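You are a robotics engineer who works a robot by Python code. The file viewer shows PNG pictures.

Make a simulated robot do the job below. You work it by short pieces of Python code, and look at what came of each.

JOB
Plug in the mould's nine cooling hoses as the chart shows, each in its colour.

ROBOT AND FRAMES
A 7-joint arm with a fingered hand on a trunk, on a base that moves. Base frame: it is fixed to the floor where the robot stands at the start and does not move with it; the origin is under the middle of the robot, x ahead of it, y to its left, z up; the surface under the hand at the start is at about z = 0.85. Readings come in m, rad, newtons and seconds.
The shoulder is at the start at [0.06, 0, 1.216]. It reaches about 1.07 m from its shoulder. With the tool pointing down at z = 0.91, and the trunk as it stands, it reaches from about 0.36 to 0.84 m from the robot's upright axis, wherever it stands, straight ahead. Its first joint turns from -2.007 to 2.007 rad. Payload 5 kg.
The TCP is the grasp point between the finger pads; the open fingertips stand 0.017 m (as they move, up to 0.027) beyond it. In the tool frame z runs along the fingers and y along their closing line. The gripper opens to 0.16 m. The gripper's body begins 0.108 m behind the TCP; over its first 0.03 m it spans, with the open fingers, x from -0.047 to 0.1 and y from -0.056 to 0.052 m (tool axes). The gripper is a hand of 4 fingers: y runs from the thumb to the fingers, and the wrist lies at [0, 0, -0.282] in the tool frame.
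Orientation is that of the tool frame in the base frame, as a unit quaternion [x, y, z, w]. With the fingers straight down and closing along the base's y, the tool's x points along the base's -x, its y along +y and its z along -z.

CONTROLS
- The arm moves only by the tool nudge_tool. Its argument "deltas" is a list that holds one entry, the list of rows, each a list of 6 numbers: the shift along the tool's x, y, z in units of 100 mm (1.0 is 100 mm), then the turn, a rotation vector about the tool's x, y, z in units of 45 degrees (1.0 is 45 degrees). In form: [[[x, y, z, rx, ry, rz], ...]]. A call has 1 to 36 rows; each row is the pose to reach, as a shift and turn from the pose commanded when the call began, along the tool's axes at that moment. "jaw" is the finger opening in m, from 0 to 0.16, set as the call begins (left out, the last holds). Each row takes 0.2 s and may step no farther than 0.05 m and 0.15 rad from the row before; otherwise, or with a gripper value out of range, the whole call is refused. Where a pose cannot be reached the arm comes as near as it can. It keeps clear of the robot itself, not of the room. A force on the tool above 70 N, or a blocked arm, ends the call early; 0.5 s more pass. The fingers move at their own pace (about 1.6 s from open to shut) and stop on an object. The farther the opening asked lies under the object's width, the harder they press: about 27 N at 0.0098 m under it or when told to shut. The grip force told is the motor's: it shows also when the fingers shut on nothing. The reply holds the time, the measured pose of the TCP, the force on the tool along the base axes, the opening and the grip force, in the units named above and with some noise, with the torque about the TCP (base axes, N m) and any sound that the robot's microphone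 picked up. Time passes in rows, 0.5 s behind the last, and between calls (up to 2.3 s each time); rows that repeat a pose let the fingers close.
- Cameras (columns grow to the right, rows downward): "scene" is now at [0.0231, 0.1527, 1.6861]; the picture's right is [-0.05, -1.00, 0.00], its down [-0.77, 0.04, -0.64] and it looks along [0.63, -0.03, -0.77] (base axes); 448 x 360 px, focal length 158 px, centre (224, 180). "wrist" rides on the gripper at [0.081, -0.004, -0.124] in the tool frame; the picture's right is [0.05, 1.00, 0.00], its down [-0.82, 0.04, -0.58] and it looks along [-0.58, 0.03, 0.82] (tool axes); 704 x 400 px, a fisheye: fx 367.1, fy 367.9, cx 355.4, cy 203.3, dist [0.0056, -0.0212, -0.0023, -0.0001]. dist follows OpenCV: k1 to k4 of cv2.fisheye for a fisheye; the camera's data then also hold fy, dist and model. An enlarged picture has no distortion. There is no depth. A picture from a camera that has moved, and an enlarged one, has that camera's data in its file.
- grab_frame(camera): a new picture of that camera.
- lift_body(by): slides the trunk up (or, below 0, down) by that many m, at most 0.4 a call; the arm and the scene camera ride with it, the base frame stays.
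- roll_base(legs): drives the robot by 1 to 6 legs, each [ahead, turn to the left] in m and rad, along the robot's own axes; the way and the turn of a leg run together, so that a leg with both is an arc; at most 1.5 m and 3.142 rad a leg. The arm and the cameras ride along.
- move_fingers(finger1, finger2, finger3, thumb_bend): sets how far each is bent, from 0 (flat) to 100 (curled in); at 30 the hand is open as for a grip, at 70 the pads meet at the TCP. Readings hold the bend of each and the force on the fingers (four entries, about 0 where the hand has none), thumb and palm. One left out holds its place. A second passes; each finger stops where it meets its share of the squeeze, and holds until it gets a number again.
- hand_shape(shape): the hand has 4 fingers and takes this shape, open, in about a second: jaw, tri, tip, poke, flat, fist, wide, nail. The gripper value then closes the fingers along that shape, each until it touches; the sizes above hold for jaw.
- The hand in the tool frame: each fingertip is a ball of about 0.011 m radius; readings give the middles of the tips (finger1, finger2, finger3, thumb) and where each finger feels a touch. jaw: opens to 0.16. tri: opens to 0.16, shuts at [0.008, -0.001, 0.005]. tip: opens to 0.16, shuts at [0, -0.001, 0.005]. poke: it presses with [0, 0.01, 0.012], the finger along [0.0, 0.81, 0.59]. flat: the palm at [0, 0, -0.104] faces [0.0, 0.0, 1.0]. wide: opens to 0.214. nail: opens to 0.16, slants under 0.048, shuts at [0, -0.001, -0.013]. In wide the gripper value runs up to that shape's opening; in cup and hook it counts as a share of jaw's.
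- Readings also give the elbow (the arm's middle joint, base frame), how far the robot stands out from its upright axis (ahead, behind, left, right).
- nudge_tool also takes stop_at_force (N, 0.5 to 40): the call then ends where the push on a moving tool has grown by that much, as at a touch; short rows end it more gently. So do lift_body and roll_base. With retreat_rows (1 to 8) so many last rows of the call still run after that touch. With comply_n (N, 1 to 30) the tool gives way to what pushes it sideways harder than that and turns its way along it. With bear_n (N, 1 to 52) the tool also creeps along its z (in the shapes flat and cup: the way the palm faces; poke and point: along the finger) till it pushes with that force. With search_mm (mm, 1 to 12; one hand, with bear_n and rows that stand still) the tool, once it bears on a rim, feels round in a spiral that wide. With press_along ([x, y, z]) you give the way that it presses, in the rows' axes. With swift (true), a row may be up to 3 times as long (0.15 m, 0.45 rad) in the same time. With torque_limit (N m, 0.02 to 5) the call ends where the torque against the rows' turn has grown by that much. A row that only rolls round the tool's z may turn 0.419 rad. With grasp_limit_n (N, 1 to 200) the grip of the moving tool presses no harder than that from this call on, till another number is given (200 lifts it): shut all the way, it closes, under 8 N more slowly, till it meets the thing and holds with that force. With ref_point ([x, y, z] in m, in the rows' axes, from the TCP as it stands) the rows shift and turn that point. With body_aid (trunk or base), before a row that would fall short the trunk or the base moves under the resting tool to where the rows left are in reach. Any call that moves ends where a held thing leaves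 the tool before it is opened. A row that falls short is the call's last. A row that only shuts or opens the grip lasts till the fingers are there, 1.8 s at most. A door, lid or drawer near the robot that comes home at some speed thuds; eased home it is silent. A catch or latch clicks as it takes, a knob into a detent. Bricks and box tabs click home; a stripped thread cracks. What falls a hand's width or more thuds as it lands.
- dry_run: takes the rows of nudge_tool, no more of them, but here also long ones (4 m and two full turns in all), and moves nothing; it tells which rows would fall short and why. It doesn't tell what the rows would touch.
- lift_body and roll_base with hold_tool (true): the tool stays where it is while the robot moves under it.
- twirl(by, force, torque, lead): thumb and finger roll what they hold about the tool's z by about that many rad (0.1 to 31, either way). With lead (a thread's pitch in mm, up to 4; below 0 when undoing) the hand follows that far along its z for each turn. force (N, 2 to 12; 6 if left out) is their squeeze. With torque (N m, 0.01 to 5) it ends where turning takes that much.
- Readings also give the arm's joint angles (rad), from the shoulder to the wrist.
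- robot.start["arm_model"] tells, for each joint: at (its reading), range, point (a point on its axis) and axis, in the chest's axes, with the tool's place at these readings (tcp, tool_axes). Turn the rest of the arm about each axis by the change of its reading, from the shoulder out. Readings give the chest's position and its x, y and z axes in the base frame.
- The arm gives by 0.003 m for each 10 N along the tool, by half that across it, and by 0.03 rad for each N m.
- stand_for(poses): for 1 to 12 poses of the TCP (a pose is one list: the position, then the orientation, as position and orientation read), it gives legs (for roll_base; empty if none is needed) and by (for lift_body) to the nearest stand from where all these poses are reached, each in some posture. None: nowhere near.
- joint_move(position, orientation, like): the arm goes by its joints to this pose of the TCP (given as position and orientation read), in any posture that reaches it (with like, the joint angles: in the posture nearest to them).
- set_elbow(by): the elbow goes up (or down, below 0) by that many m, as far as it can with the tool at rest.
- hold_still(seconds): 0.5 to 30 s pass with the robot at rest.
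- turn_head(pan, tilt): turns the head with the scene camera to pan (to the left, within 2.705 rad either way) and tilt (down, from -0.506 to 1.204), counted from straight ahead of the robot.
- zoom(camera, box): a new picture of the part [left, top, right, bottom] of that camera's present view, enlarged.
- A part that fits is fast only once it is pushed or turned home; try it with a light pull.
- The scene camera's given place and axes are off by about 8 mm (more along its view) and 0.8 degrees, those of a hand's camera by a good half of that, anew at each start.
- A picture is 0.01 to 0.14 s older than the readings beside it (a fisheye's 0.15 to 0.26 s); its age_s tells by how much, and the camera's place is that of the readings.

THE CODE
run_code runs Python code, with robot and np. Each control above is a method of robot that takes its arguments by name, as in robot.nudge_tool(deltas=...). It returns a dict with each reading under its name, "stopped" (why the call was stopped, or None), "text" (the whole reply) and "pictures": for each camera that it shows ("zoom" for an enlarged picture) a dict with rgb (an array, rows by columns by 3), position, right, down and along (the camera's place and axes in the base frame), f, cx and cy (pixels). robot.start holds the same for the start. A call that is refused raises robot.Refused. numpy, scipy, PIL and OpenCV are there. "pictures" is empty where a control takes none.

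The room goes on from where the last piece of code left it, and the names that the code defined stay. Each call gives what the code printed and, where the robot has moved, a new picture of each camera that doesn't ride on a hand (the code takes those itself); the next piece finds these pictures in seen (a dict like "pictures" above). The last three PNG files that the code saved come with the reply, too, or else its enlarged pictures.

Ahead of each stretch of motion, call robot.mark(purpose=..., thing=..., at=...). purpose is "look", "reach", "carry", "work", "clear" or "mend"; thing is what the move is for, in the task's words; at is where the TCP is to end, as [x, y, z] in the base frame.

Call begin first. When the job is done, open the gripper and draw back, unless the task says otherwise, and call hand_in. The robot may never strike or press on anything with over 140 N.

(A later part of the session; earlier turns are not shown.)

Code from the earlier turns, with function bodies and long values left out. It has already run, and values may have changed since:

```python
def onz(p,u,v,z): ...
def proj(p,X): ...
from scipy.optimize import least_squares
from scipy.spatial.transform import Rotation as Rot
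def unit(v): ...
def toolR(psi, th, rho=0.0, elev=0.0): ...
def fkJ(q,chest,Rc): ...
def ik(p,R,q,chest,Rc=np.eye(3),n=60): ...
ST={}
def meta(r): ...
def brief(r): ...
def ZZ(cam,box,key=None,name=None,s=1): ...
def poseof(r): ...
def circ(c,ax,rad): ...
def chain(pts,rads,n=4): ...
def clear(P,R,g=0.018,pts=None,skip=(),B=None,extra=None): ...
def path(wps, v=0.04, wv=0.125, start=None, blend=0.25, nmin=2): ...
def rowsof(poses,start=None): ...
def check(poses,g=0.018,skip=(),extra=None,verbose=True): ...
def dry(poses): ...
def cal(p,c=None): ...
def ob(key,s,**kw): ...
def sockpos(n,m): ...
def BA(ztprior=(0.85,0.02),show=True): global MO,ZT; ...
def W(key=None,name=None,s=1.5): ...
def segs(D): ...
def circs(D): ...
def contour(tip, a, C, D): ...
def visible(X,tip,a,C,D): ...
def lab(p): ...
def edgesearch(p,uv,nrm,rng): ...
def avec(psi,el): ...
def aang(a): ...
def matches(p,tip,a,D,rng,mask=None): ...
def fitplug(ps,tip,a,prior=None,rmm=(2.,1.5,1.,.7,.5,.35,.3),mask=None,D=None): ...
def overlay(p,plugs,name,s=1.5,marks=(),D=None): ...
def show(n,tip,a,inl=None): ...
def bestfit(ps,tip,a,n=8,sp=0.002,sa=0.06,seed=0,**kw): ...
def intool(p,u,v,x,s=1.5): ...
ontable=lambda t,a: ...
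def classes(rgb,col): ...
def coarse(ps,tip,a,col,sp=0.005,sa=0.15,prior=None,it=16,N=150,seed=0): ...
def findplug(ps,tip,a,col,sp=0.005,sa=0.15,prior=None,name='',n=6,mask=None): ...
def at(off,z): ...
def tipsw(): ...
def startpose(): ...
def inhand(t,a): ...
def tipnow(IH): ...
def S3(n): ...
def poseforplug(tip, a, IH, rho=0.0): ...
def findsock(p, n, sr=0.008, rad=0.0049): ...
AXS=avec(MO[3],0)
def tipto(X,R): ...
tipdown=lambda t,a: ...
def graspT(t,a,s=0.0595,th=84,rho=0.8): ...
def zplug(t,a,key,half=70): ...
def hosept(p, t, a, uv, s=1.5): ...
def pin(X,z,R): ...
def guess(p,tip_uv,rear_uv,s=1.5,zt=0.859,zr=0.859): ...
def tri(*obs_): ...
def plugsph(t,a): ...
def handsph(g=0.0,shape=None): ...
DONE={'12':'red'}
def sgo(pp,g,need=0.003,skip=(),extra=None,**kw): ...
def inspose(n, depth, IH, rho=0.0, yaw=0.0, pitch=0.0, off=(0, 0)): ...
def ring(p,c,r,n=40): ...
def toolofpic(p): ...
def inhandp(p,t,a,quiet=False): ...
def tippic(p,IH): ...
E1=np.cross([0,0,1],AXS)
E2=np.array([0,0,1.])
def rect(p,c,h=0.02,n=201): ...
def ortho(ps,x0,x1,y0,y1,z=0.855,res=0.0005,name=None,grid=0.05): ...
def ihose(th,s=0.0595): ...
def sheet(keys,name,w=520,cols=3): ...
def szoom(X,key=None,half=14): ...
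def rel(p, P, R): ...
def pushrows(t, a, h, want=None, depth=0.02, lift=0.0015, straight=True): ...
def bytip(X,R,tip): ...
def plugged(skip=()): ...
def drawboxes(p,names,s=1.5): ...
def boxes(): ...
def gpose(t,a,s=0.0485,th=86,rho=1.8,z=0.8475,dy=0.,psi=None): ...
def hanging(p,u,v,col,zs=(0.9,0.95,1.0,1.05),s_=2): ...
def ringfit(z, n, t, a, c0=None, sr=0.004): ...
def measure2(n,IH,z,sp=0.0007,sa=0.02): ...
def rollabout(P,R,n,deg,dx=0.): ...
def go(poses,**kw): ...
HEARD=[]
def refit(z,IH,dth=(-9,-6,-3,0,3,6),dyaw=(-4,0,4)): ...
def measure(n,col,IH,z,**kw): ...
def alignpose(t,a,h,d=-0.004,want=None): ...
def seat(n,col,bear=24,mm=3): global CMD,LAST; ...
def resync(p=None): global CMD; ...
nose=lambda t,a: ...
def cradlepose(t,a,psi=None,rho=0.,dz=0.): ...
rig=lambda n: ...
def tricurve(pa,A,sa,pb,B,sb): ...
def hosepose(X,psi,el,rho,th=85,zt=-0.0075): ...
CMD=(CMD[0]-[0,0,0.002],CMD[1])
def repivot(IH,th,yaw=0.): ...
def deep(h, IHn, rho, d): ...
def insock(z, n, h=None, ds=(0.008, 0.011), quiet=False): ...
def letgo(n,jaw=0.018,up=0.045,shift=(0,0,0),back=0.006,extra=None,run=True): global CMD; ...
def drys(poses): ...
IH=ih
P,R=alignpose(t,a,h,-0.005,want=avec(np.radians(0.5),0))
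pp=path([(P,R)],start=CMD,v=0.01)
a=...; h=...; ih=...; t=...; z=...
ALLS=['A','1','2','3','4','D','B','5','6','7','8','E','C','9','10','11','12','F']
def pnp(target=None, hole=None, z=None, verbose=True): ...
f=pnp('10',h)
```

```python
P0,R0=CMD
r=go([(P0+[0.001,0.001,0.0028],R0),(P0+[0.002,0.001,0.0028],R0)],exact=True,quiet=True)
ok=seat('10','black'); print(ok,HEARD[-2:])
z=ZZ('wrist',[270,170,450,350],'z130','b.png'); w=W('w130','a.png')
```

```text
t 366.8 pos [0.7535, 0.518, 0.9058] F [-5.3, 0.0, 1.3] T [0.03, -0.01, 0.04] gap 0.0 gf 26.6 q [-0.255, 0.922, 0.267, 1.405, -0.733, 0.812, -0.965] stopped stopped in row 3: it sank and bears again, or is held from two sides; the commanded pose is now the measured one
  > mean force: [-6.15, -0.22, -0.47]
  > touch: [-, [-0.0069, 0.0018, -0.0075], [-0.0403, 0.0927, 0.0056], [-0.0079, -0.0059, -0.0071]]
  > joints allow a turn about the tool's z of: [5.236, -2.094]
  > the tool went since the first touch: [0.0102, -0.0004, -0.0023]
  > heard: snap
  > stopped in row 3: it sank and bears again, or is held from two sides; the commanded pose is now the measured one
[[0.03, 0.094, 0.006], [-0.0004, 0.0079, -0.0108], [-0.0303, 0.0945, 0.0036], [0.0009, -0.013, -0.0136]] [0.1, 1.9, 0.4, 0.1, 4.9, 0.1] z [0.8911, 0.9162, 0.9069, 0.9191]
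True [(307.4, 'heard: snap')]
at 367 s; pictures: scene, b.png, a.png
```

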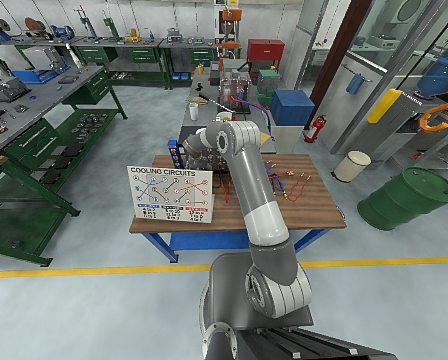

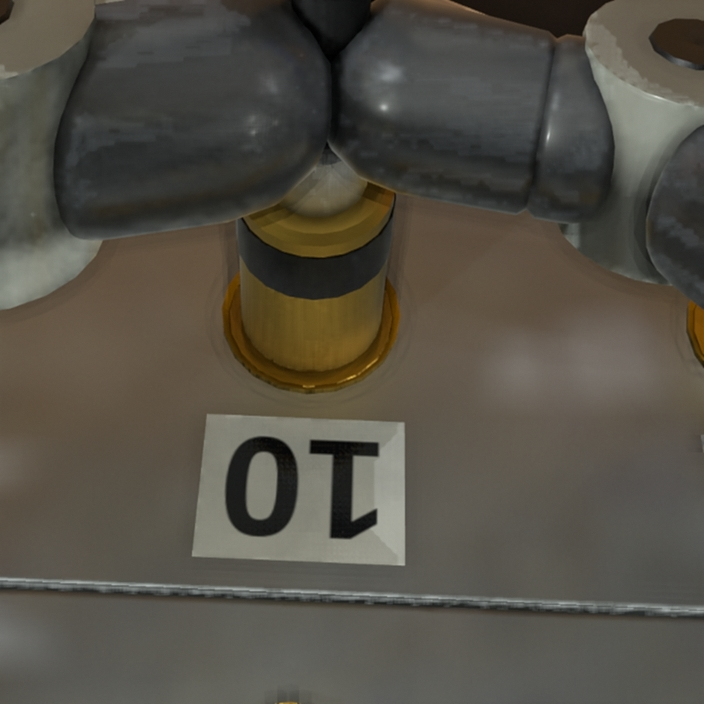

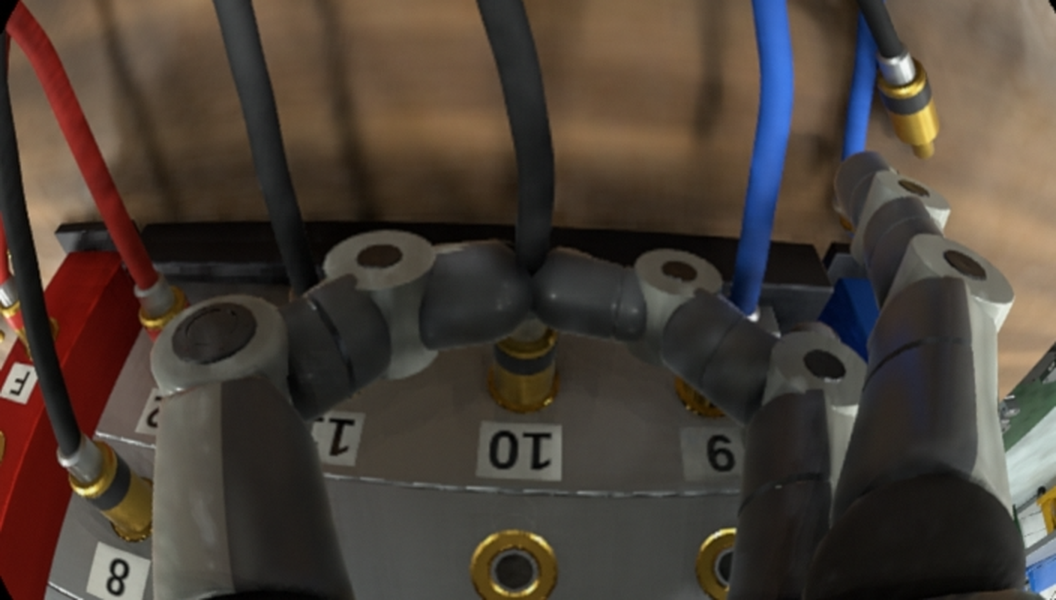

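```python
r=letgo('10',0.016,up=0.06,back=0.012); print(HEARD[-2:])
w=W('w131','a.png')
```

```text
8 rows; ik err 0.0002 q [-0.25  0.79  0.29  1.5  -0.72  0.87 -0.98] 
  clear: [(0.0017, ('f2', 'p9'), 0), (0.0034, ('th', 'p11'), 0), (0.0042, ('f3', 'postL'), 0), (0.0086, ('f3', 'mould'), 0), (0.0187, ('palm', 'mould'), 0), (0.023, ('palm', 'top'), 4)]
t 369.4 pos [0.7258, 0.5212, 0.964] F [0.3, 0.0, -0.5] T [0.0, -0.01, 0.03] gap 0.0171 gf 0.0 q [-0.253, 0.782, 0.288, 1.503, -0.719, 0.866, -0.976] stopped None
  > joints allow a turn about the tool's z of: [5.411, -2.269]
  err mm [-2.4  1.4 -0.3] deg 0.00
[[0.0305, 0.124, -0.0144], [-0.0001, 0.0182, -0.012], [-0.0295, 0.1239, -0.0153], [-0.0005, -0.0212, -0.014]] [0.0, 0.0, 0.0, 0.0, 0.0, 0.0] z [0.9684, 0.9753, 0.9827, 0.9782]
[(307.4, 'heard: snap')]
at 369 s; pictures: scene, a.png
```

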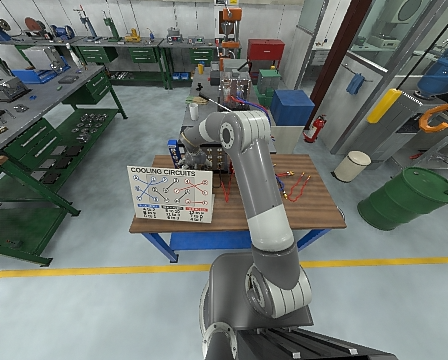

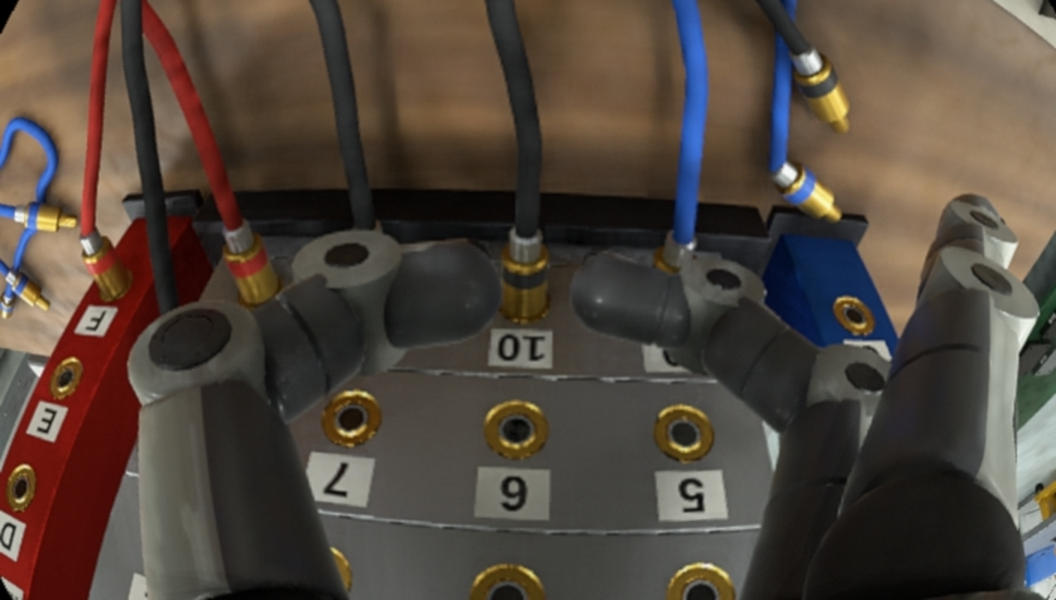

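```python
z=ZZ('wrist',[480,0,620,160],'z131','b.png')
t0,a0=guess(w,(843,128),(801,55))
t,a=findplug([z],t0,a0,'black',0.008,0.25,name='K2b')
tb0,ab0=guess(w,(838,218),(779,170))
tb,ab=findplug([z],tb0,ab0,'blue',0.006,0.2,prior=ontable,name='B1b')
overlay(z,[(t,a),(tb,ab)],'b.png',1.3)
```

```text
len 0.04524769122224619
K2b tip [0.7292 0.6617 0.8581] psi 44.3 el -6.8 inl (120, 1075)
len 0.05076949355245363
B1b tip [0.78   0.678  0.8599] psi 60.5 el 0.4 inl (116, 688)
at 369 s; pictures: b.png
```

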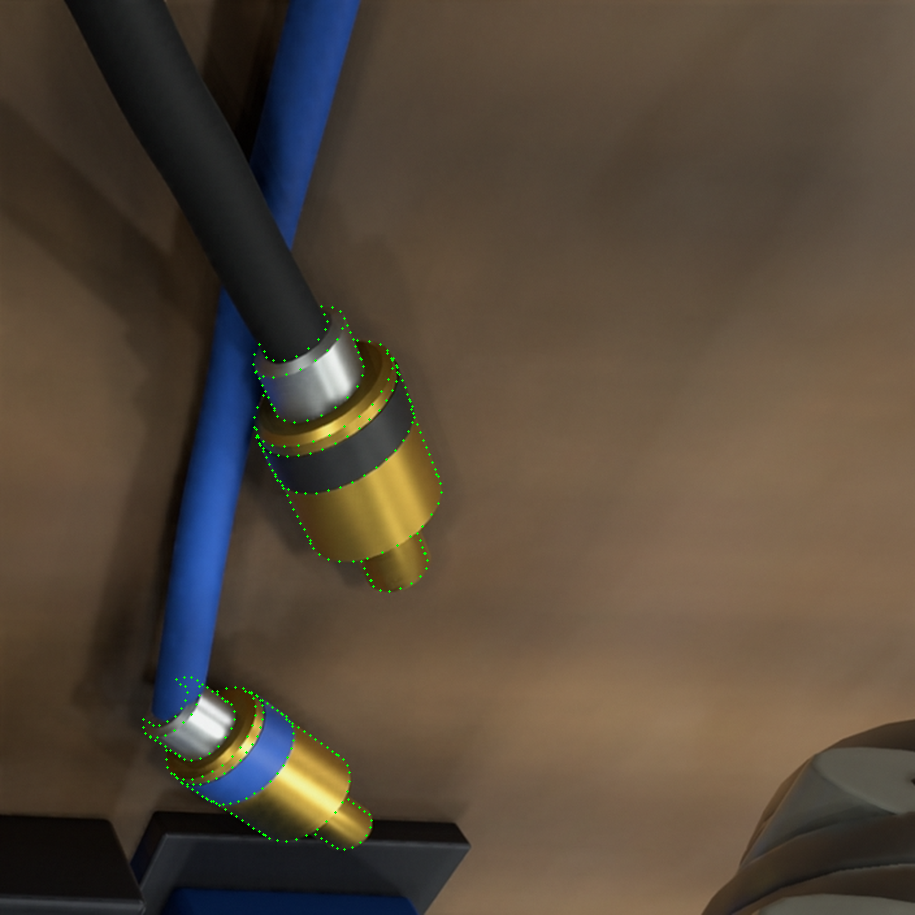

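```python
K2b=(t,a); B1b=(tb,ab)
print('blue leg from 9'); bl=tricurve(ST['w131'],[(686,230),(690,170),(693,110),(690,50),(685,3)],1.5,ST['w130'],[(745,310),(755,240),(765,170),(772,100),(772,50),(768,2)],1.5)
print('blue free'); bf=tricurve(ST['w131'],[(778,165),(780,120),(782,80),(787,30)],1.5,ST['w130'],[(853,150),(857,110),(862,70),(868,30)],1.5)
for u,v in [(778,165),(780,120),(782,80),(787,30),(790,3)]: print(np.round(onz(cal(ST['w131']),u/1.5,v/1.5,0.856),4))
blue9=chain([[0.756,0.576,0.914],[0.72,0.576,0.912],[0.68,0.572,0.905],[0.64,0.565,0.895]],[.004]*4,6)
for psi in(25,35,44,55,65):
    for rho in(-25,-12,3):
        P,R=cradlepose(t,a,psi,rho); print(psi,rho,np.round(P,4),clear(P,R,0.022,extra=dict(plugged(),blue9=blue9,bp=plugsph(tb,ab)))[:4])
```

```text
blue leg from 9
(686, 230) [0.7672 0.584  0.8961] miss 0.0 i 9
(690, 170) [0.7419 0.5817 0.8889] miss 0.2 i 53
(693, 110) [0.7178 0.5793 0.8833] miss 0.2 i 100
(690, 50) [0.6931 0.5736 0.8837] miss 0.0 i 159
(685, 3) [0.6768 0.5703 0.8789] miss 5.0 i 199
blue free
(778, 165) [0.7406 0.6232 0.8799] miss 18.8 i 0
(780, 120) [0.7399 0.6384 0.8383] miss 0.1 i 12
(782, 80) [0.7198 0.6352 0.8345] miss 0.1 i 96
(787, 30) [0.6952 0.6332 0.83  ] miss 0.4 i 199
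[0.7554 0.636  0.856 ]
[0.7311 0.6296 0.856 ]
[0.7111 0.625  0.856 ]
[0.6875 0.6213 0.856 ]
[0.6753 0.6198 0.856 ]
25 -25 [0.6981 0.6272 0.857 ] [(-0.0531, 'wr', 'chart'), (-0.0493, 'f1', 'table'), (-0.0355, 'f3', 'table'), (-0.0124, 'f1', 'plate')]
25 -12 [0.6974 0.6285 0.8568] [(-0.0421, 'wr', 'chart'), (-0.023, 'f1', 'table'), (-0.0156, 'th', 'blue9'), (-0.0087, 'f1', 'plate')]
25 3 [0.6967 0.6302 0.8569] [(-0.0101, 'wr', 'chart'), (-0.0052, 'th', 'blue9'), (0.0063, 'f1', 'plate'), (0.0071, 'th', 'table')]
35 -25 [0.698  0.6279 0.857 ] [(-0.0493, 'f1', 'table'), (-0.0486, 'wr', 'chart'), (-0.0355, 'f3', 'table'), (-0.0124, 'f1', 'plate')]
35 -12 [0.6971 0.6292 0.8568] [(-0.0423, 'wr', 'chart'), (-0.023, 'f1', 'table'), (-0.0156, 'th', 'blue9'), (-0.0106, 'f3', 'plate')]
35 3 [0.6961 0.6306 0.8569] [(-0.0081, 'th', 'blue9'), (-0.0016, 'wr', 'chart'), (0.0038, 'th', 'p9'), (0.0063, 'f1', 'plate')]
44 -25 [0.6978 0.6286 0.857 ] [(-0.0493, 'f1', 'table'), (-0.0455, 'wr', 'chart'), (-0.0355, 'f3', 'table'), (-0.0124, 'f1', 'plate')]
44 -12 [0.6967 0.6297 0.8568] [(-0.041, 'wr', 'chart'), (-0.023, 'f1', 'table'), (-0.0114, 'th', 'blue9'), (-0.0106, 'f3', 'plate')]
44 3 [0.6955 0.631  0.8569] [(-0.0115, 'th', 'blue9'), (-0.0063, 'th', 'p9'), (0.0063, 'f1', 'plate'), (0.0071, 'th', 'table')]
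55 -25 [0.6974 0.6294 0.857 ] [(-0.0493, 'f1', 'table'), (-0.0454, 'wr', 'chart'), (-0.0355, 'f3', 'table'), (-0.0124, 'f1', 'plate')]
55 -12 [0.6962 0.6302 0.8568] [(-0.037, 'wr', 'chart'), (-0.023, 'f1', 'table'), (-0.0106, 'f3', 'plate'), (-0.0087, 'f1', 'plate')]
55 3 [0.6947 0.6312 0.8569] [(-0.0129, 'th', 'blue9'), (-0.0121, 'th', 'p9'), (0.0063, 'f1', 'plate'), (0.0071, 'th', 'table')]
65 -25 [0.697 0.63  0.857] [(-0.0493, 'f1', 'table'), (-0.0486, 'wr', 'chart'), (-0.0355, 'f3', 'table'), (-0.0124, 'f1', 'plate')]
65 -12 [0.6956 0.6306 0.8568] [(-0.0305, 'wr', 'chart'), (-0.023, 'f1', 'table'), (-0.0106, 'f3', 'plate'), (-0.0087, 'f1', 'plate')]
65 3 [0.694  0.6314 0.8569] [(-0.0074, 'th', 'p9'), (-0.0072, 'th', 'blue9'), (0.0063, 'f1', 'plate'), (0.0071, 'th', 'table')]
at 369 s; pictures: none, as the robot has not moved
```

```python
t,a=K2b
X=t-a*0.061; print(X)
blue9=chain([[0.756,0.576,0.914],[0.72,0.578,0.905],[0.68,0.572,0.892],[0.64,0.565,0.885]],[.004]*4,6)
ex=dict(blue9=blue9,bp=plugsph(*B1b))
for psi in(65,70,75,80):
    for th in(85,):
        P,R=hosepose(X,psi,-5,1,th); print(psi,th,np.round(P,4),clear(P,R,0.02,extra=dict(plugged(),**ex))[:5])
P,R=hosepose(X+[0,0,0.075],72,-3,1)
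robot.mark(purpose='reach',thing='free end of the black hose',at=[float(x) for x in X])
pp=path([(CMD[0]+[-0.01,0.04,0.006],toolR(25,82,0)),(P,R)],start=CMD,v=0.03,wv=0.135)
r=sgo(pp,0.021,0.005,extra=ex,jaw=0.021,exact=True)
w=W('w132','a.png')
```

```text
[0.6859 0.6194 0.8654]
65 85 [0.6844 0.6201 0.8579] [(-0.0055, 'th', 'blue9'), (-0.0047, 'th', 'p9'), (0.0094, 'th', 'table'), (0.0106, 'f2', 'table'), (0.0114, 'f1', 'plate')]
70 85 [0.6843 0.62   0.8579] [(-0.0, 'th', 'blue9'), (0.0004, 'th', 'p9'), (0.0094, 'th', 'table'), (0.0106, 'f2', 'table'), (0.0114, 'f1', 'plate')]
75 85 [0.6843 0.6198 0.8579] [(0.0056, 'th', 'blue9'), (0.0057, 'th', 'p9'), (0.0094, 'th', 'table'), (0.0106, 'f2', 'table'), (0.0114, 'f1', 'plate')]
80 85 [0.6843 0.6197 0.8579] [(0.0094, 'th', 'table'), (0.0106, 'f2', 'table'), (0.0108, 'th', 'p9'), (0.0114, 'f1', 'plate'), (0.0114, 'f3', 'plate')]
12 rows; ik err 0.0001 q [-0.21  1.02  0.59  1.24 -0.88  1.2  -2.3 ] 
  clear: [(0.0251, ('palm', 'top'), 4), (0.0258, ('cam', 'chart'), 2), (0.0284, ('th', 'p9'), 9), (0.0297, ('th', 'mould'), 9), (0.031, ('th', 'blue9'), 9), (0.0362, ('palm', 'mould'), 5)]
t 372.3 pos [0.6826, 0.6224, 0.9327] F [0.3, 0.5, -0.2] T [0.02, 0.01, -0.02] gap 0.0208 gf 0.0 q [-0.213, 1.016, 0.586, 1.243, -0.867, 1.196, -2.302] stopped None
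  > joints allow a turn about the tool's z of: [6.283, -0.698]
  err mm [-1.8  2.2 -0.2] deg 0.23
at 372 s; pictures: scene, a.png
```

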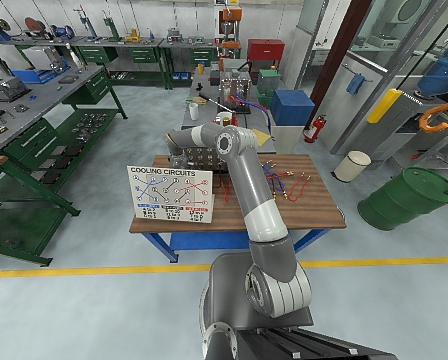

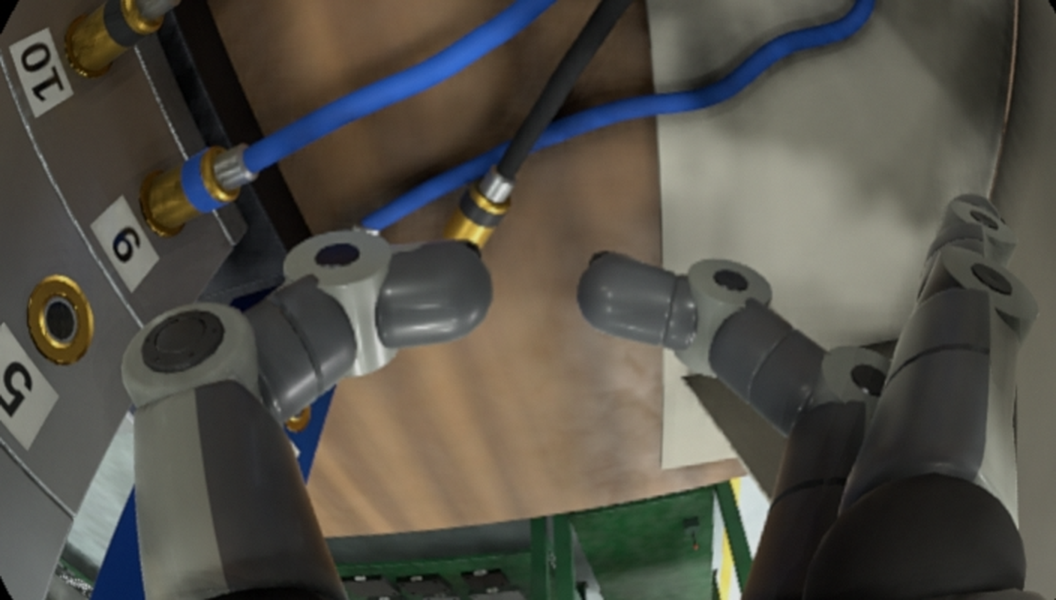

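```python
z=ZZ('wrist',[260,20,420,180],'z132','b.png')
t,a=findplug([z,ST['z131']],*K2b,'black',0.003,0.08,name='K2b two views')
t1,a1=findplug([z],t,a,'black',0.002,0.05,name='K2b this view')
print('black'); bk=tricurve(ST['z131'],[(290,345),(255,280),(210,190),(165,95),(118,5)],1.3,ST['w132'],[(505,172),(530,132),(560,88),(590,40),(615,3)],1.5)
print('blue free'); bf=tricurve(ST['z131'],[(183,690),(197,560),(222,420),(288,150),(322,10)],1.3,ST['w132'],[(370,224),(410,202),(460,176),(540,138),(600,115),(660,104)],1.5)
print('blue 9'); bl=tricurve(ST['w131'],[(686,230),(690,170),(693,110),(690,50),(685,3)],1.5,ST['w132'],[(250,160),(300,132),(380,95),(460,55),(540,3)],1.5)
overlay(z,[(t1,a1)],'b.png',1.3)
```

```text
K2b two views tip [0.7288 0.6612 0.8588] psi 44.3 el -7.0 inl (126, 1227)
K2b this view tip [0.729  0.6589 0.8552] psi 44.3 el -7.3 inl (102, 387)
black
(290, 345) [0.6887 0.6186 0.8775] miss 2.9 i 0
(255, 280) [0.691  0.6257 0.845 ] miss 0.1 i 12
(210, 190) [0.6788 0.6128 0.8489] miss 0.1 i 53
(165, 95) [0.6675 0.6014 0.8517] miss 0.1 i 89
(118, 5) [0.6576 0.5905 0.8561] miss 0.1 i 122
blue free
(183, 690) [0.69   0.5808 0.9602] miss 0.0 i 63
(197, 560) [0.6894 0.5889 0.9365] miss 0.0 i 83
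(222, 420) [0.6794 0.5905 0.9264] miss 0.0 i 105
(288, 150) [0.6557 0.5861 0.9281] miss 0.0 i 161
(322, 10) [0.6493 0.5937 0.907 ] miss 0.1 i 173
blue 9
(686, 230) [0.7202 0.5639 0.9529] miss 0.0 i 31
(690, 170) [0.7092 0.5654 0.9388] miss 0.0 i 80
(693, 110) [0.6933 0.5646 0.9317] miss 0.0 i 124
(690, 50) [0.6736 0.5594 0.9357] miss 0.0 i 172
(685, 3) [0.6628 0.5578 0.929 ] miss 1.3 i 199
at 372 s; pictures: b.png
```

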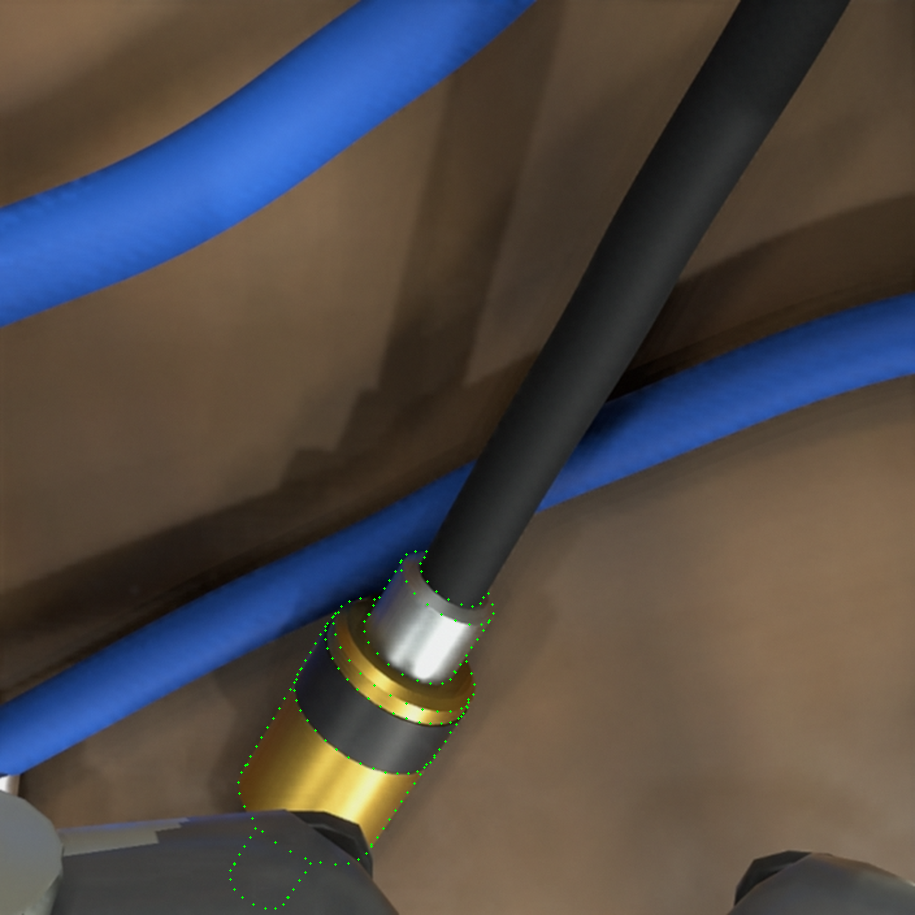

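```python
ZLAST=z
tt=t1+np.array([0,0.0005,0.002]); X=tt-a1*0.0625; print(X)
P,R=hosepose(X,73,-5,1,85); P[2]=0.8585; P,R=rel(z,P,R); P[2]=0.8585; print(P)
pp=path([(P+[0,0,0.02],R),(P,R)],start=CMD,v=0.02)
r=sgo(pp,0.021,0.001,extra=ex,exact=True); tipsw()
z=ZZ('wrist',[270,110,440,330],'z133','b.png'); w=W('w133','a.png')
t,a=findplug([z],tt,a1,'black',0.004,0.1,name='K2b'); inhandp(z,t,a); overlay(z,[(t,a)],'b.png',1)
```

```text
[0.6846 0.6161 0.8652]
[0.6861 0.6159 0.8585]
6 rows; ik err 0.0002 q [-0.25  1.14  0.54  1.19 -0.9   1.14 -2.29] 
  clear: [(-0.0007, ('th', 'p9'), 5), (-0.0006, ('th', 'blue9'), 5), (0.01, ('th', 'table'), 5), (0.0112, ('f2', 'table'), 5), (0.012, ('f1', 'plate'), 5), (0.012, ('f3', 'plate'), 5)]
NOT RUN
[[0.0301, 0.1223, -0.0142], [0.0, 0.0205, -0.0119], [-0.0295, 0.1239, -0.0153], [0.0001, -0.0233, -0.0137]] [0.1, 0.0, 0.1, 0.0, 0.0, 0.1] z [0.9481, 0.945, 0.9515, 0.9459]
K2b tip [0.7291 0.6591 0.855 ] psi 44.2 el -7.2 inl (105, 410)
  in hand: s 0.0713 off [ 0.014  -0.0004  0.0809] theta 80.3 yaw -27.7 tip [-0.0483 -0.035   0.0785]
at 372 s; pictures: a.png, b.png
```

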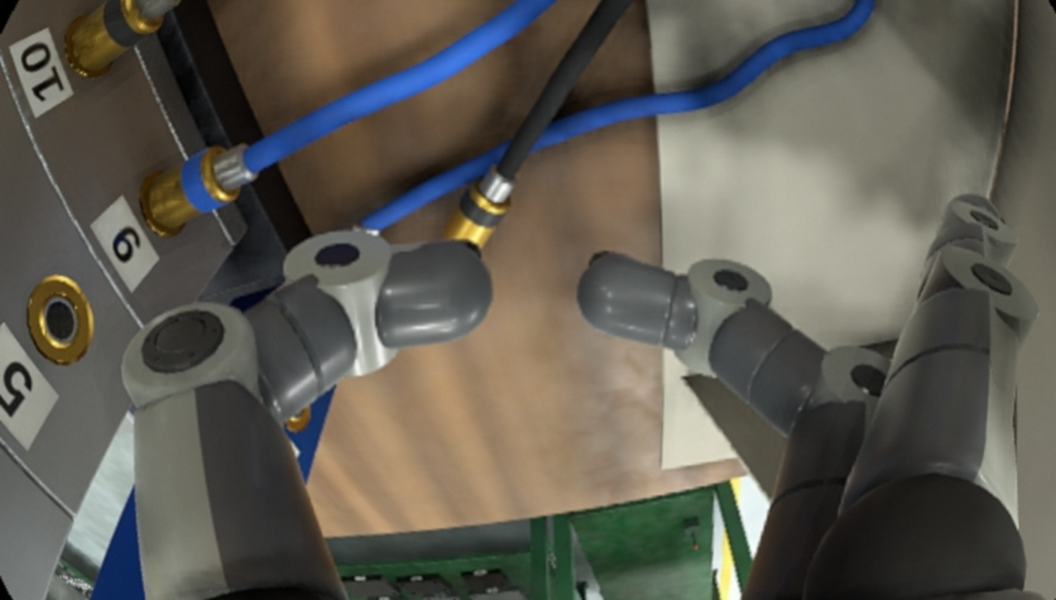

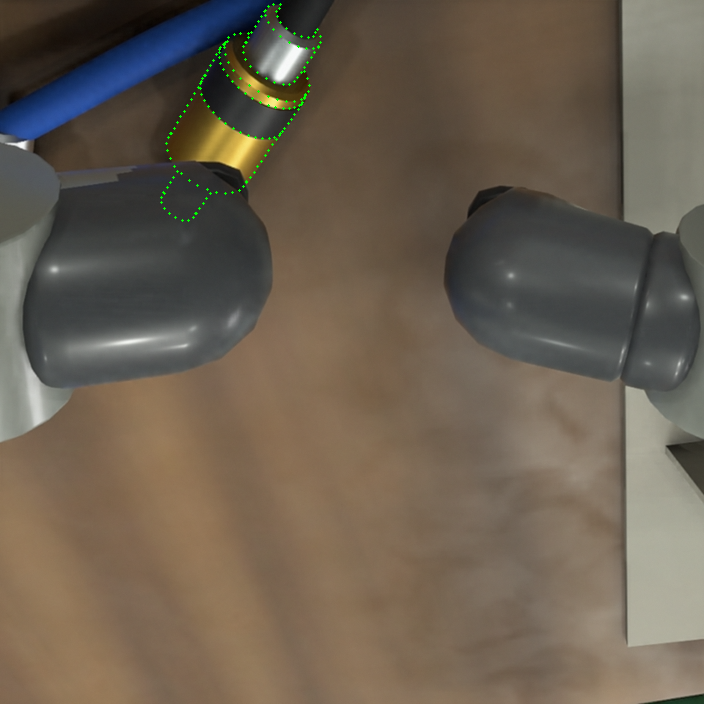

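```python
X=np.array([0.6842,0.6178,0.8655])
P,R=hosepose(X,76,-5,1,85); P,R=rel(z,P,R); P[2]=0.8585; P[0]-=0.0008; print(P)
pp=path([(P+[0,0,0.02],R),(P,R)],start=CMD,v=0.02)
r=sgo(pp,0.021,0.001,extra=ex,exact=True); tipsw()
z=ZZ('wrist',[270,110,440,330],'z133','b.png'); w=W('w133','a.png')
t,a=findplug([z],tt,a1,'black',0.004,0.1,name='K2b'); inhandp(z,t,a); overlay(z,[(t,a)],'b.png',1)
```

```text
[0.6848 0.6175 0.8585]
6 rows; ik err 0.0002 q [-0.25  1.15  0.55  1.19 -0.91  1.14 -2.33] 
  clear: [(0.0041, ('th', 'p9'), 5), (0.0044, ('th', 'blue9'), 5), (0.01, ('th', 'table'), 5), (0.0112, ('f2', 'table'), 5), (0.012, ('f1', 'plate'), 5), (0.012, ('f3', 'plate'), 5)]
t 373.7 pos [0.6834, 0.6186, 0.8592] F [-0.1, 0.3, -0.2] T [-0.02, -0.03, 0.02] gap 0.0208 gf 0.1 q [-0.25, 1.147, 0.55, 1.182, -0.901, 1.15, -2.344] stopped None
  > joints allow a turn about the tool's z of: [6.283, -0.698]
  err mm [-1.4  1.1  0.7] deg 0.26
[[0.0301, 0.1223, -0.0142], [0.0, 0.0205, -0.0119], [-0.0295, 0.1239, -0.0153], [0.0001, -0.0233, -0.0137]] [0.1, 0.1, 0.0, 0.0, 0.0, 0.0] z [0.876, 0.8715, 0.8772, 0.8724]
K2b tip [0.7275 0.6616 0.8532] psi 43.8 el -5.9 inl (70, 339)
  in hand: s 0.0637 off [0.0011 0.0003 0.0118] theta 83.8 yaw -32.3 tip [-0.0525 -0.0352  0.0046]
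at 374 s; pictures: scene, a.png, b.png
```

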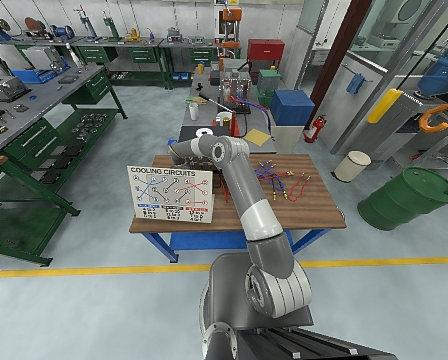

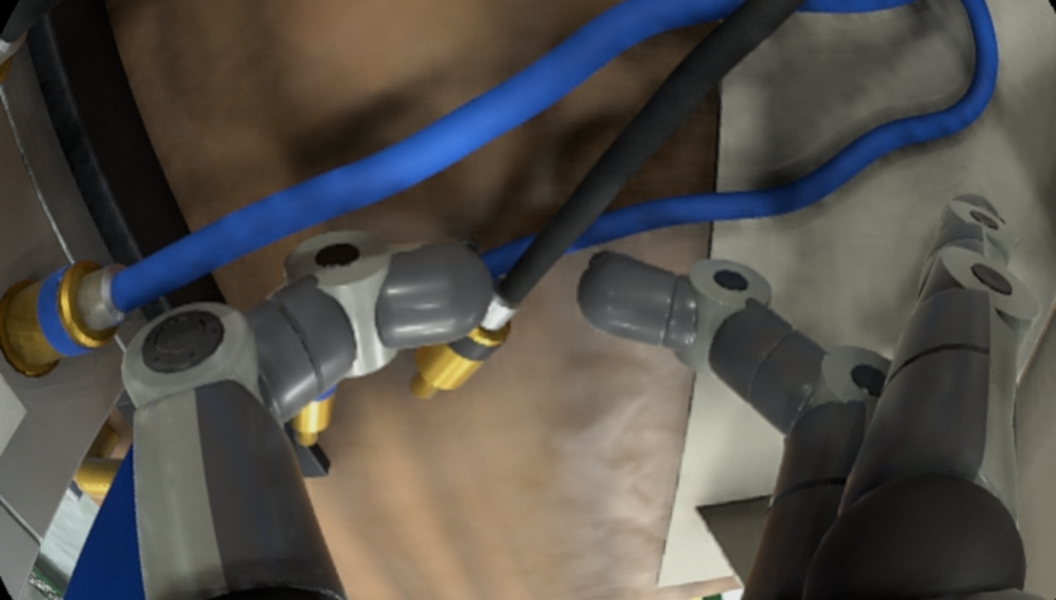

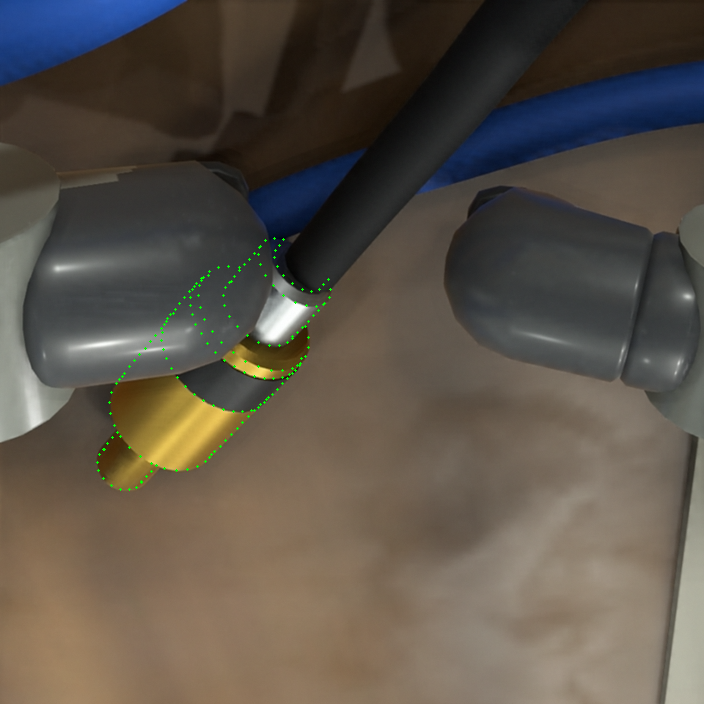

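```python
P0,R0=CMD; Pg=P0+[0.0003,0.0008,-0.003]
r=go([(Pg,R0)]*5,jaw=0.0,exact=True); tipsw()
z=ZZ('wrist',[270,110,440,330],'z134','b.png'); w=W('w134','a.png')
```

```text
t 375.2 pos [0.6829, 0.6189, 0.8561] F [-0.4, -0.6, -0.3] T [-0.01, -0.03, -0.09] gap 0.003 gf 16.2 q [-0.251, 1.152, 0.548, 1.18, -0.901, 1.145, -2.34] stopped None
  > mean force: [0.41, 0.18, 1.27]
  > touch: [-, -, -, [-0.0073, -0.0069, -0.0093]]
  > joints allow a turn about the tool's z of: [6.283, -0.698]
  err mm [-2.2  0.6  0.6] deg 0.26
[[0.03, 0.1155, -0.0068], [-0.0003, 0.0085, -0.0126], [-0.03, 0.1177, -0.0103], [-0.0006, -0.0148, -0.0152]] [0.0, 0.0, 0.0, 0.0, 1.4, 0.0] z [0.8653, 0.8689, 0.869, 0.871]
at 376 s; pictures: scene, b.png, a.png
```

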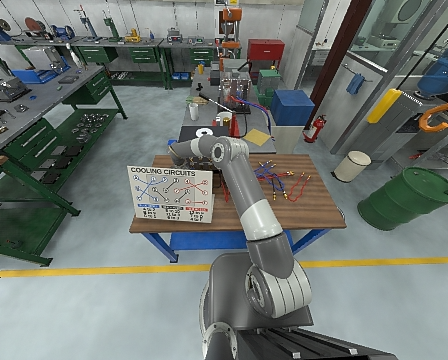

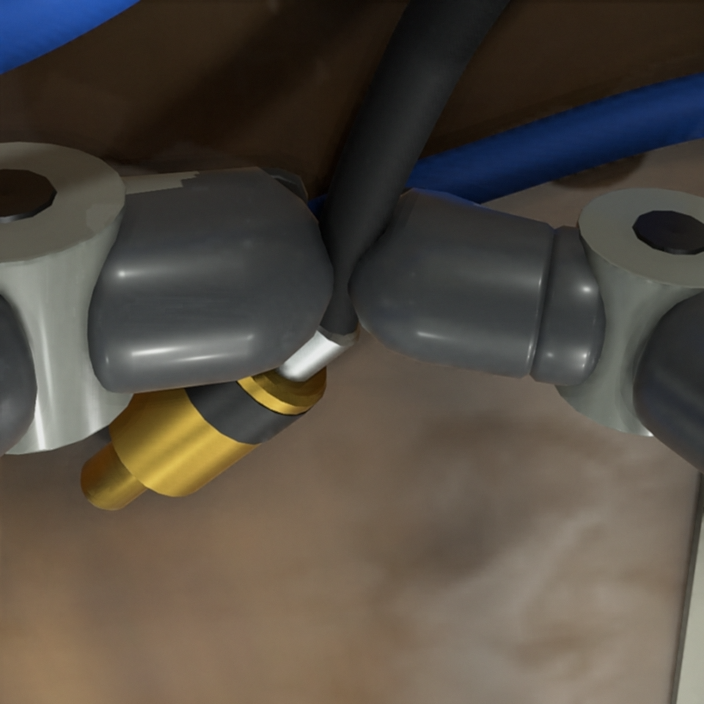

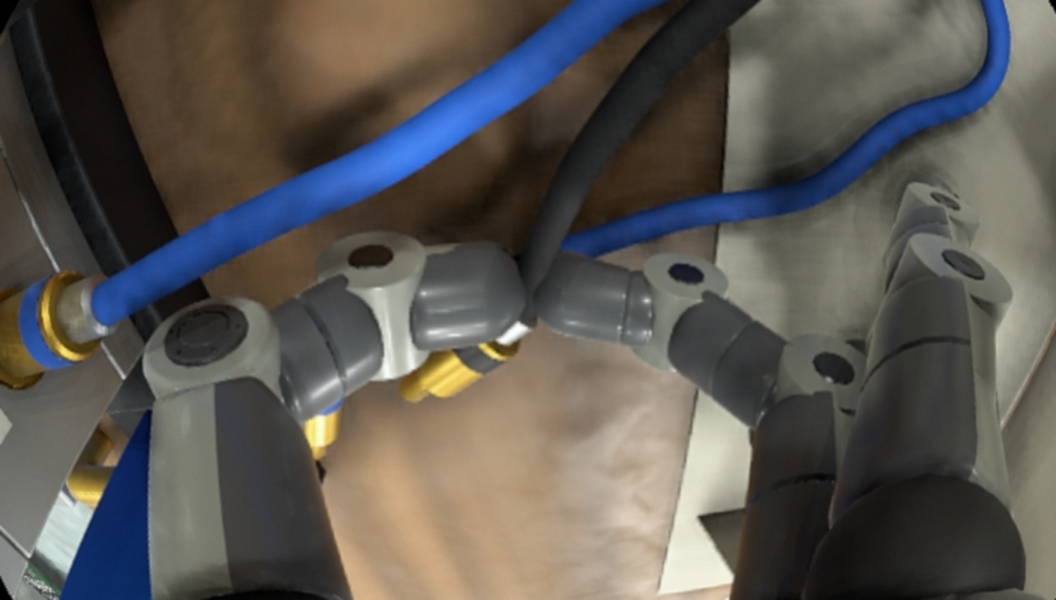

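```python
P0,R0=CMD
robot.mark(purpose='carry',thing='free black plug: lay it out clear of the blue hose',at=[0.688,0.665,0.85])
pp=[CMD]+path([(P0+[0,0.003,0.03],R0),(P0+[0.004,0.035,0.06],R0)],start=CMD,v=0.02)
r=sgo(pp,0.0,0.001,extra=ex,exact=True); tipsw()
w=W('w135','a.png')
```

```text
7 rows; ik err 0.0002 q [-0.31  1.11  0.55  1.07 -0.91  1.3  -2.4 ] 
  clear: [(-0.0105, ('f1', 'plate'), 0), (-0.0105, ('f3', 'plate'), 0), (-0.0075, ('f1', 'table'), 0), (-0.0075, ('f3', 'table'), 0), (0.0067, ('th', 'blue9'), 0), (0.0071, ('th', 'table'), 0)]
NOT RUN
[[0.03, 0.1155, -0.0068], [-0.0003, 0.0085, -0.0126], [-0.03, 0.1177, -0.0103], [-0.0006, -0.0148, -0.0152]] [0.0, 0.0, 0.0, 0.0, 1.4, 0.0] z [0.8653, 0.8689, 0.869, 0.871]
at 376 s; pictures: a.png
```

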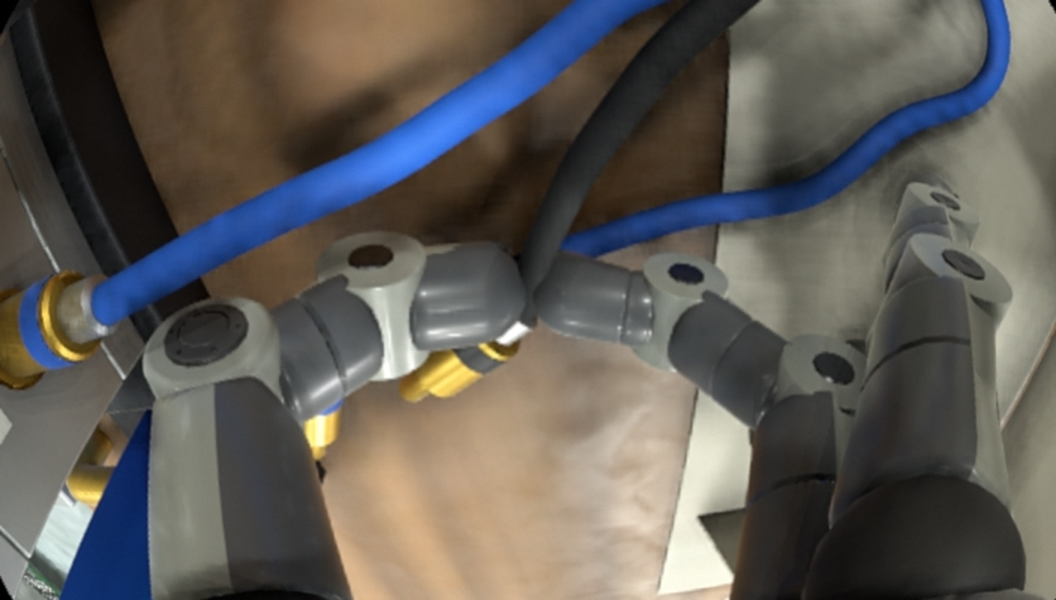

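```python
r=sgo(pp,0.0,0.001,skip=('table','plate'),extra=ex,exact=True); tipsw()
w=W('w135','a.png')
```

```text
7 rows; ik err 0.0002 q [-0.31  1.11  0.55  1.07 -0.91  1.3  -2.4 ] 
  clear: [(0.0067, ('th', 'blue9'), 0), (0.0076, ('th', 'p9'), 0), (0.0264, ('th', 'bp'), 0), (0.0297, ('fore', 'chart'), 0), (0.0321, ('th', 'postL'), 6), (0.0345, ('th', 'mould'), 3)]
t 377.6 pos [0.6881, 0.6545, 0.9169] F [0.3, -0.1, -1.3] T [0.03, -0.01, -0.06] gap 0.0 gf 12.2 q [-0.314, 1.112, 0.553, 1.072, -0.899, 1.3, -2.402] stopped None
  > touch: [-, -, -, [-0.008, -0.0057, -0.0015]]
  > joints allow a turn about the tool's z of: [6.283, -0.698]
  err mm [-1.   1.2  1.4] deg 0.37
[[0.03, 0.1077, -0.0031], [0.0009, 0.0102, -0.0111], [-0.0303, 0.1087, -0.003], [-0.0004, -0.0152, -0.0138]] [0.0, 0.0, 0.0, 0.1, 0.5, 0.0] z [0.9224, 0.9282, 0.9225, 0.9303]
at 378 s; pictures: scene, a.png
```

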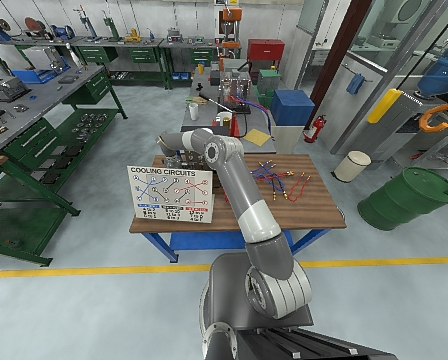

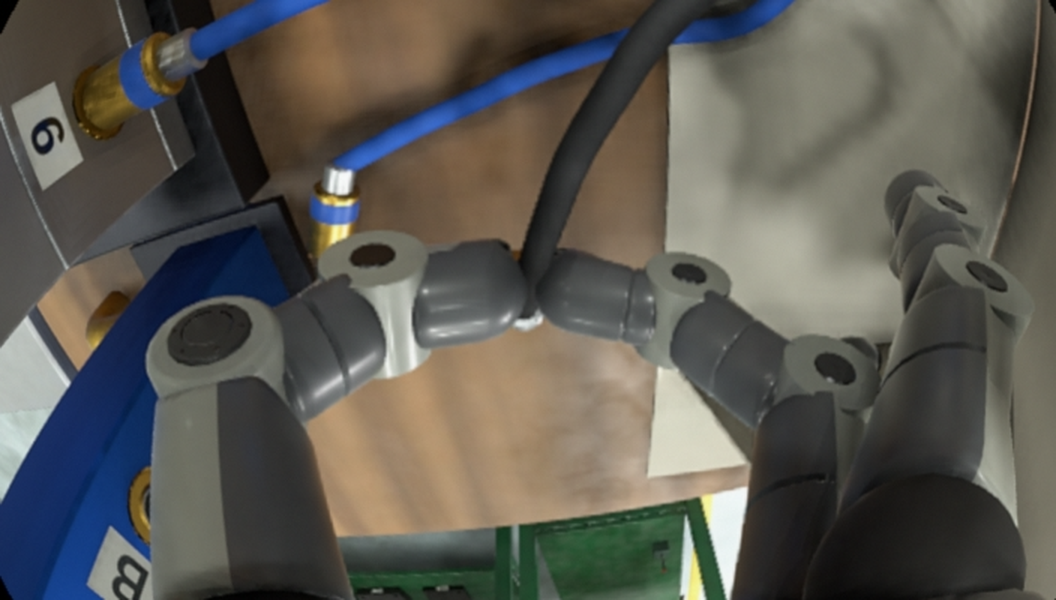

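```python
d=avec(np.radians(76),0); S=np.array([0.688,0.672,0.])
def hp(back,zsw,rho,el=-5): 
    X=S+d*(0.060-back-0.010); X[2]=zsw; return hosepose(X,76,el,rho,85,zt=-0.006)
wps=[hp(0.012,0.922,2),hp(-0.002,0.912,3),hp(0.002,0.901,4),hp(0.021,0.897,5),hp(0.039,0.888,6),hp(0.052,0.873,6,-8),hp(0.060,0.8615,6,-10)]
pp=path(wps,start=CMD,v=0.014,blend=0.15)
r=sgo(pp,0.0,0.001,skip=('table','plate'),extra=ex,exact=True); tipsw()
z=ZZ('wrist',[270,110,440,330],'z136','b.png'); w=W('w136','a.png')
```

```text
13 rows; ik err 0.0002 q [-0.41  1.31  0.51  0.8  -0.93  1.49 -2.52] 
  clear: [(-0.0107, ('f3', 'gusL'), 6), (0.0148, ('th', 'bp'), 12), (0.0215, ('th', 'postL'), 6), (0.0273, ('fore', 'postL'), 12), (0.0276, ('fore', 'top'), 12), (0.03, ('fore', 'chart'), 12)]
NOT RUN
[[0.03, 0.1077, -0.0031], [0.0009, 0.0102, -0.0111], [-0.0303, 0.1087, -0.003], [-0.0004, -0.0152, -0.0138]] [0.0, 0.0, 0.0, 0.1, 0.5, 0.0] z [0.9224, 0.9282, 0.9225, 0.9303]
at 379 s; pictures: b.png, a.png
```

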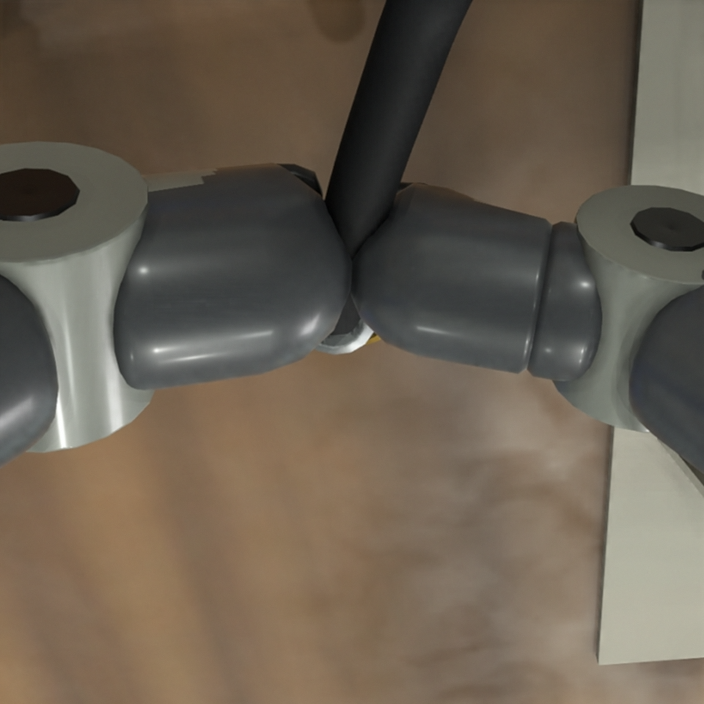

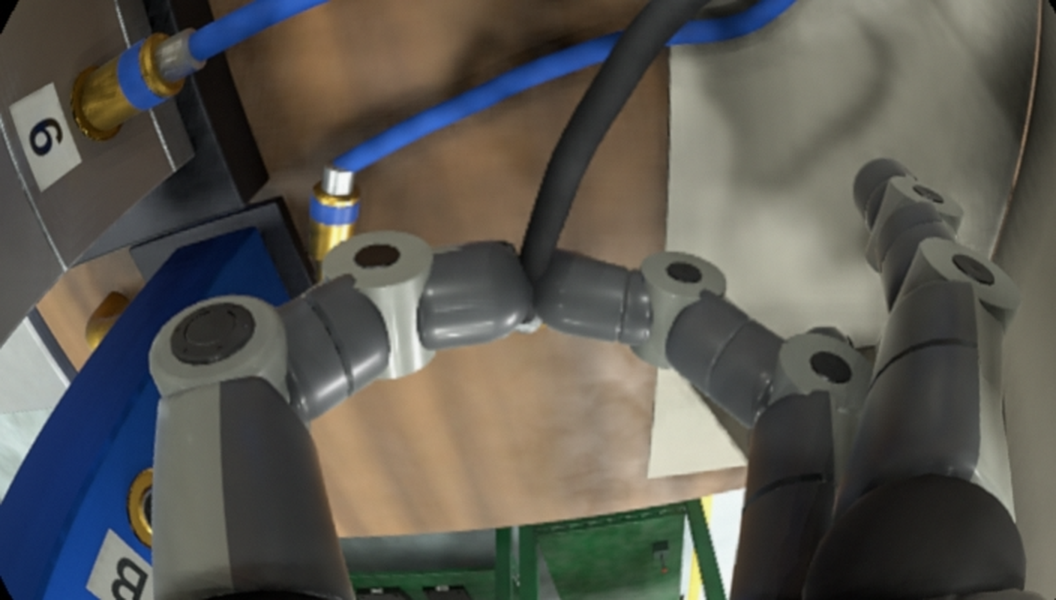

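```python
d=avec(np.radians(76),0); S=np.array([0.692,0.667,0.])
def hp(back,zsw,rho,psi,el=-5): 
    X=S+d*(0.060-back)-avec(np.radians(psi),0)*0.010; X[2]=zsw; return hosepose(X,psi,el,rho,85,zt=-0.006)
wps=[hp(0.012,0.922,2,84),hp(-0.002,0.912,3,87),hp(0.002,0.901,4,87),hp(0.021,0.897,5,84),hp(0.039,0.888,6,81),hp(0.052,0.873,6,79,-8),hp(0.060,0.8615,6,78,-10)]
pp=path(wps,start=CMD,v=0.014,blend=0.15)
r=sgo(pp,0.0,0.004,skip=('table','plate'),extra=ex,exact=True); tipsw()
z=ZZ('wrist',[270,110,440,330],'z136','b.png'); w=W('w136','a.png')
```

```text
13 rows; ik err 0.0002 q [-0.4   1.31  0.51  0.8  -0.94  1.49 -2.57] 
  clear: [(0.0049, ('f3', 'gusL'), 5), (0.0113, ('th', 'bp'), 12), (0.0153, ('th', 'postL'), 6), (0.0227, ('fore', 'top'), 12), (0.0239, ('fore', 'postL'), 12), (0.0267, ('wr', 'top'), 12)]
t 382.5 pos [0.6854, 0.6585, 0.8567] F [-0.5, 0.6, 2.3] T [0.11, 0.16, -0.03] gap 0.0 gf 17.8 q [-0.405, 1.314, 0.497, 0.787, -0.918, 1.504, -2.583] stopped None
  > touch: [-, -, [-0.031, 0.0949, 0.0117], -]
  > joints allow a turn about the tool's z of: [5.934, -0.349]
  err mm [-2.3  1.3  1. ] deg 0.70
[[0.0299, 0.0934, 0.005], [-0.0005, 0.0089, -0.0106], [-0.0297, 0.0977, 0.0028], [0.0, -0.0129, -0.0133]] [0.1, 0.0, 2.1, 0.1, 0.0, 0.0] z [0.865, 0.8682, 0.8626, 0.8684]
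at 383 s; pictures: scene, b.png, a.png
```

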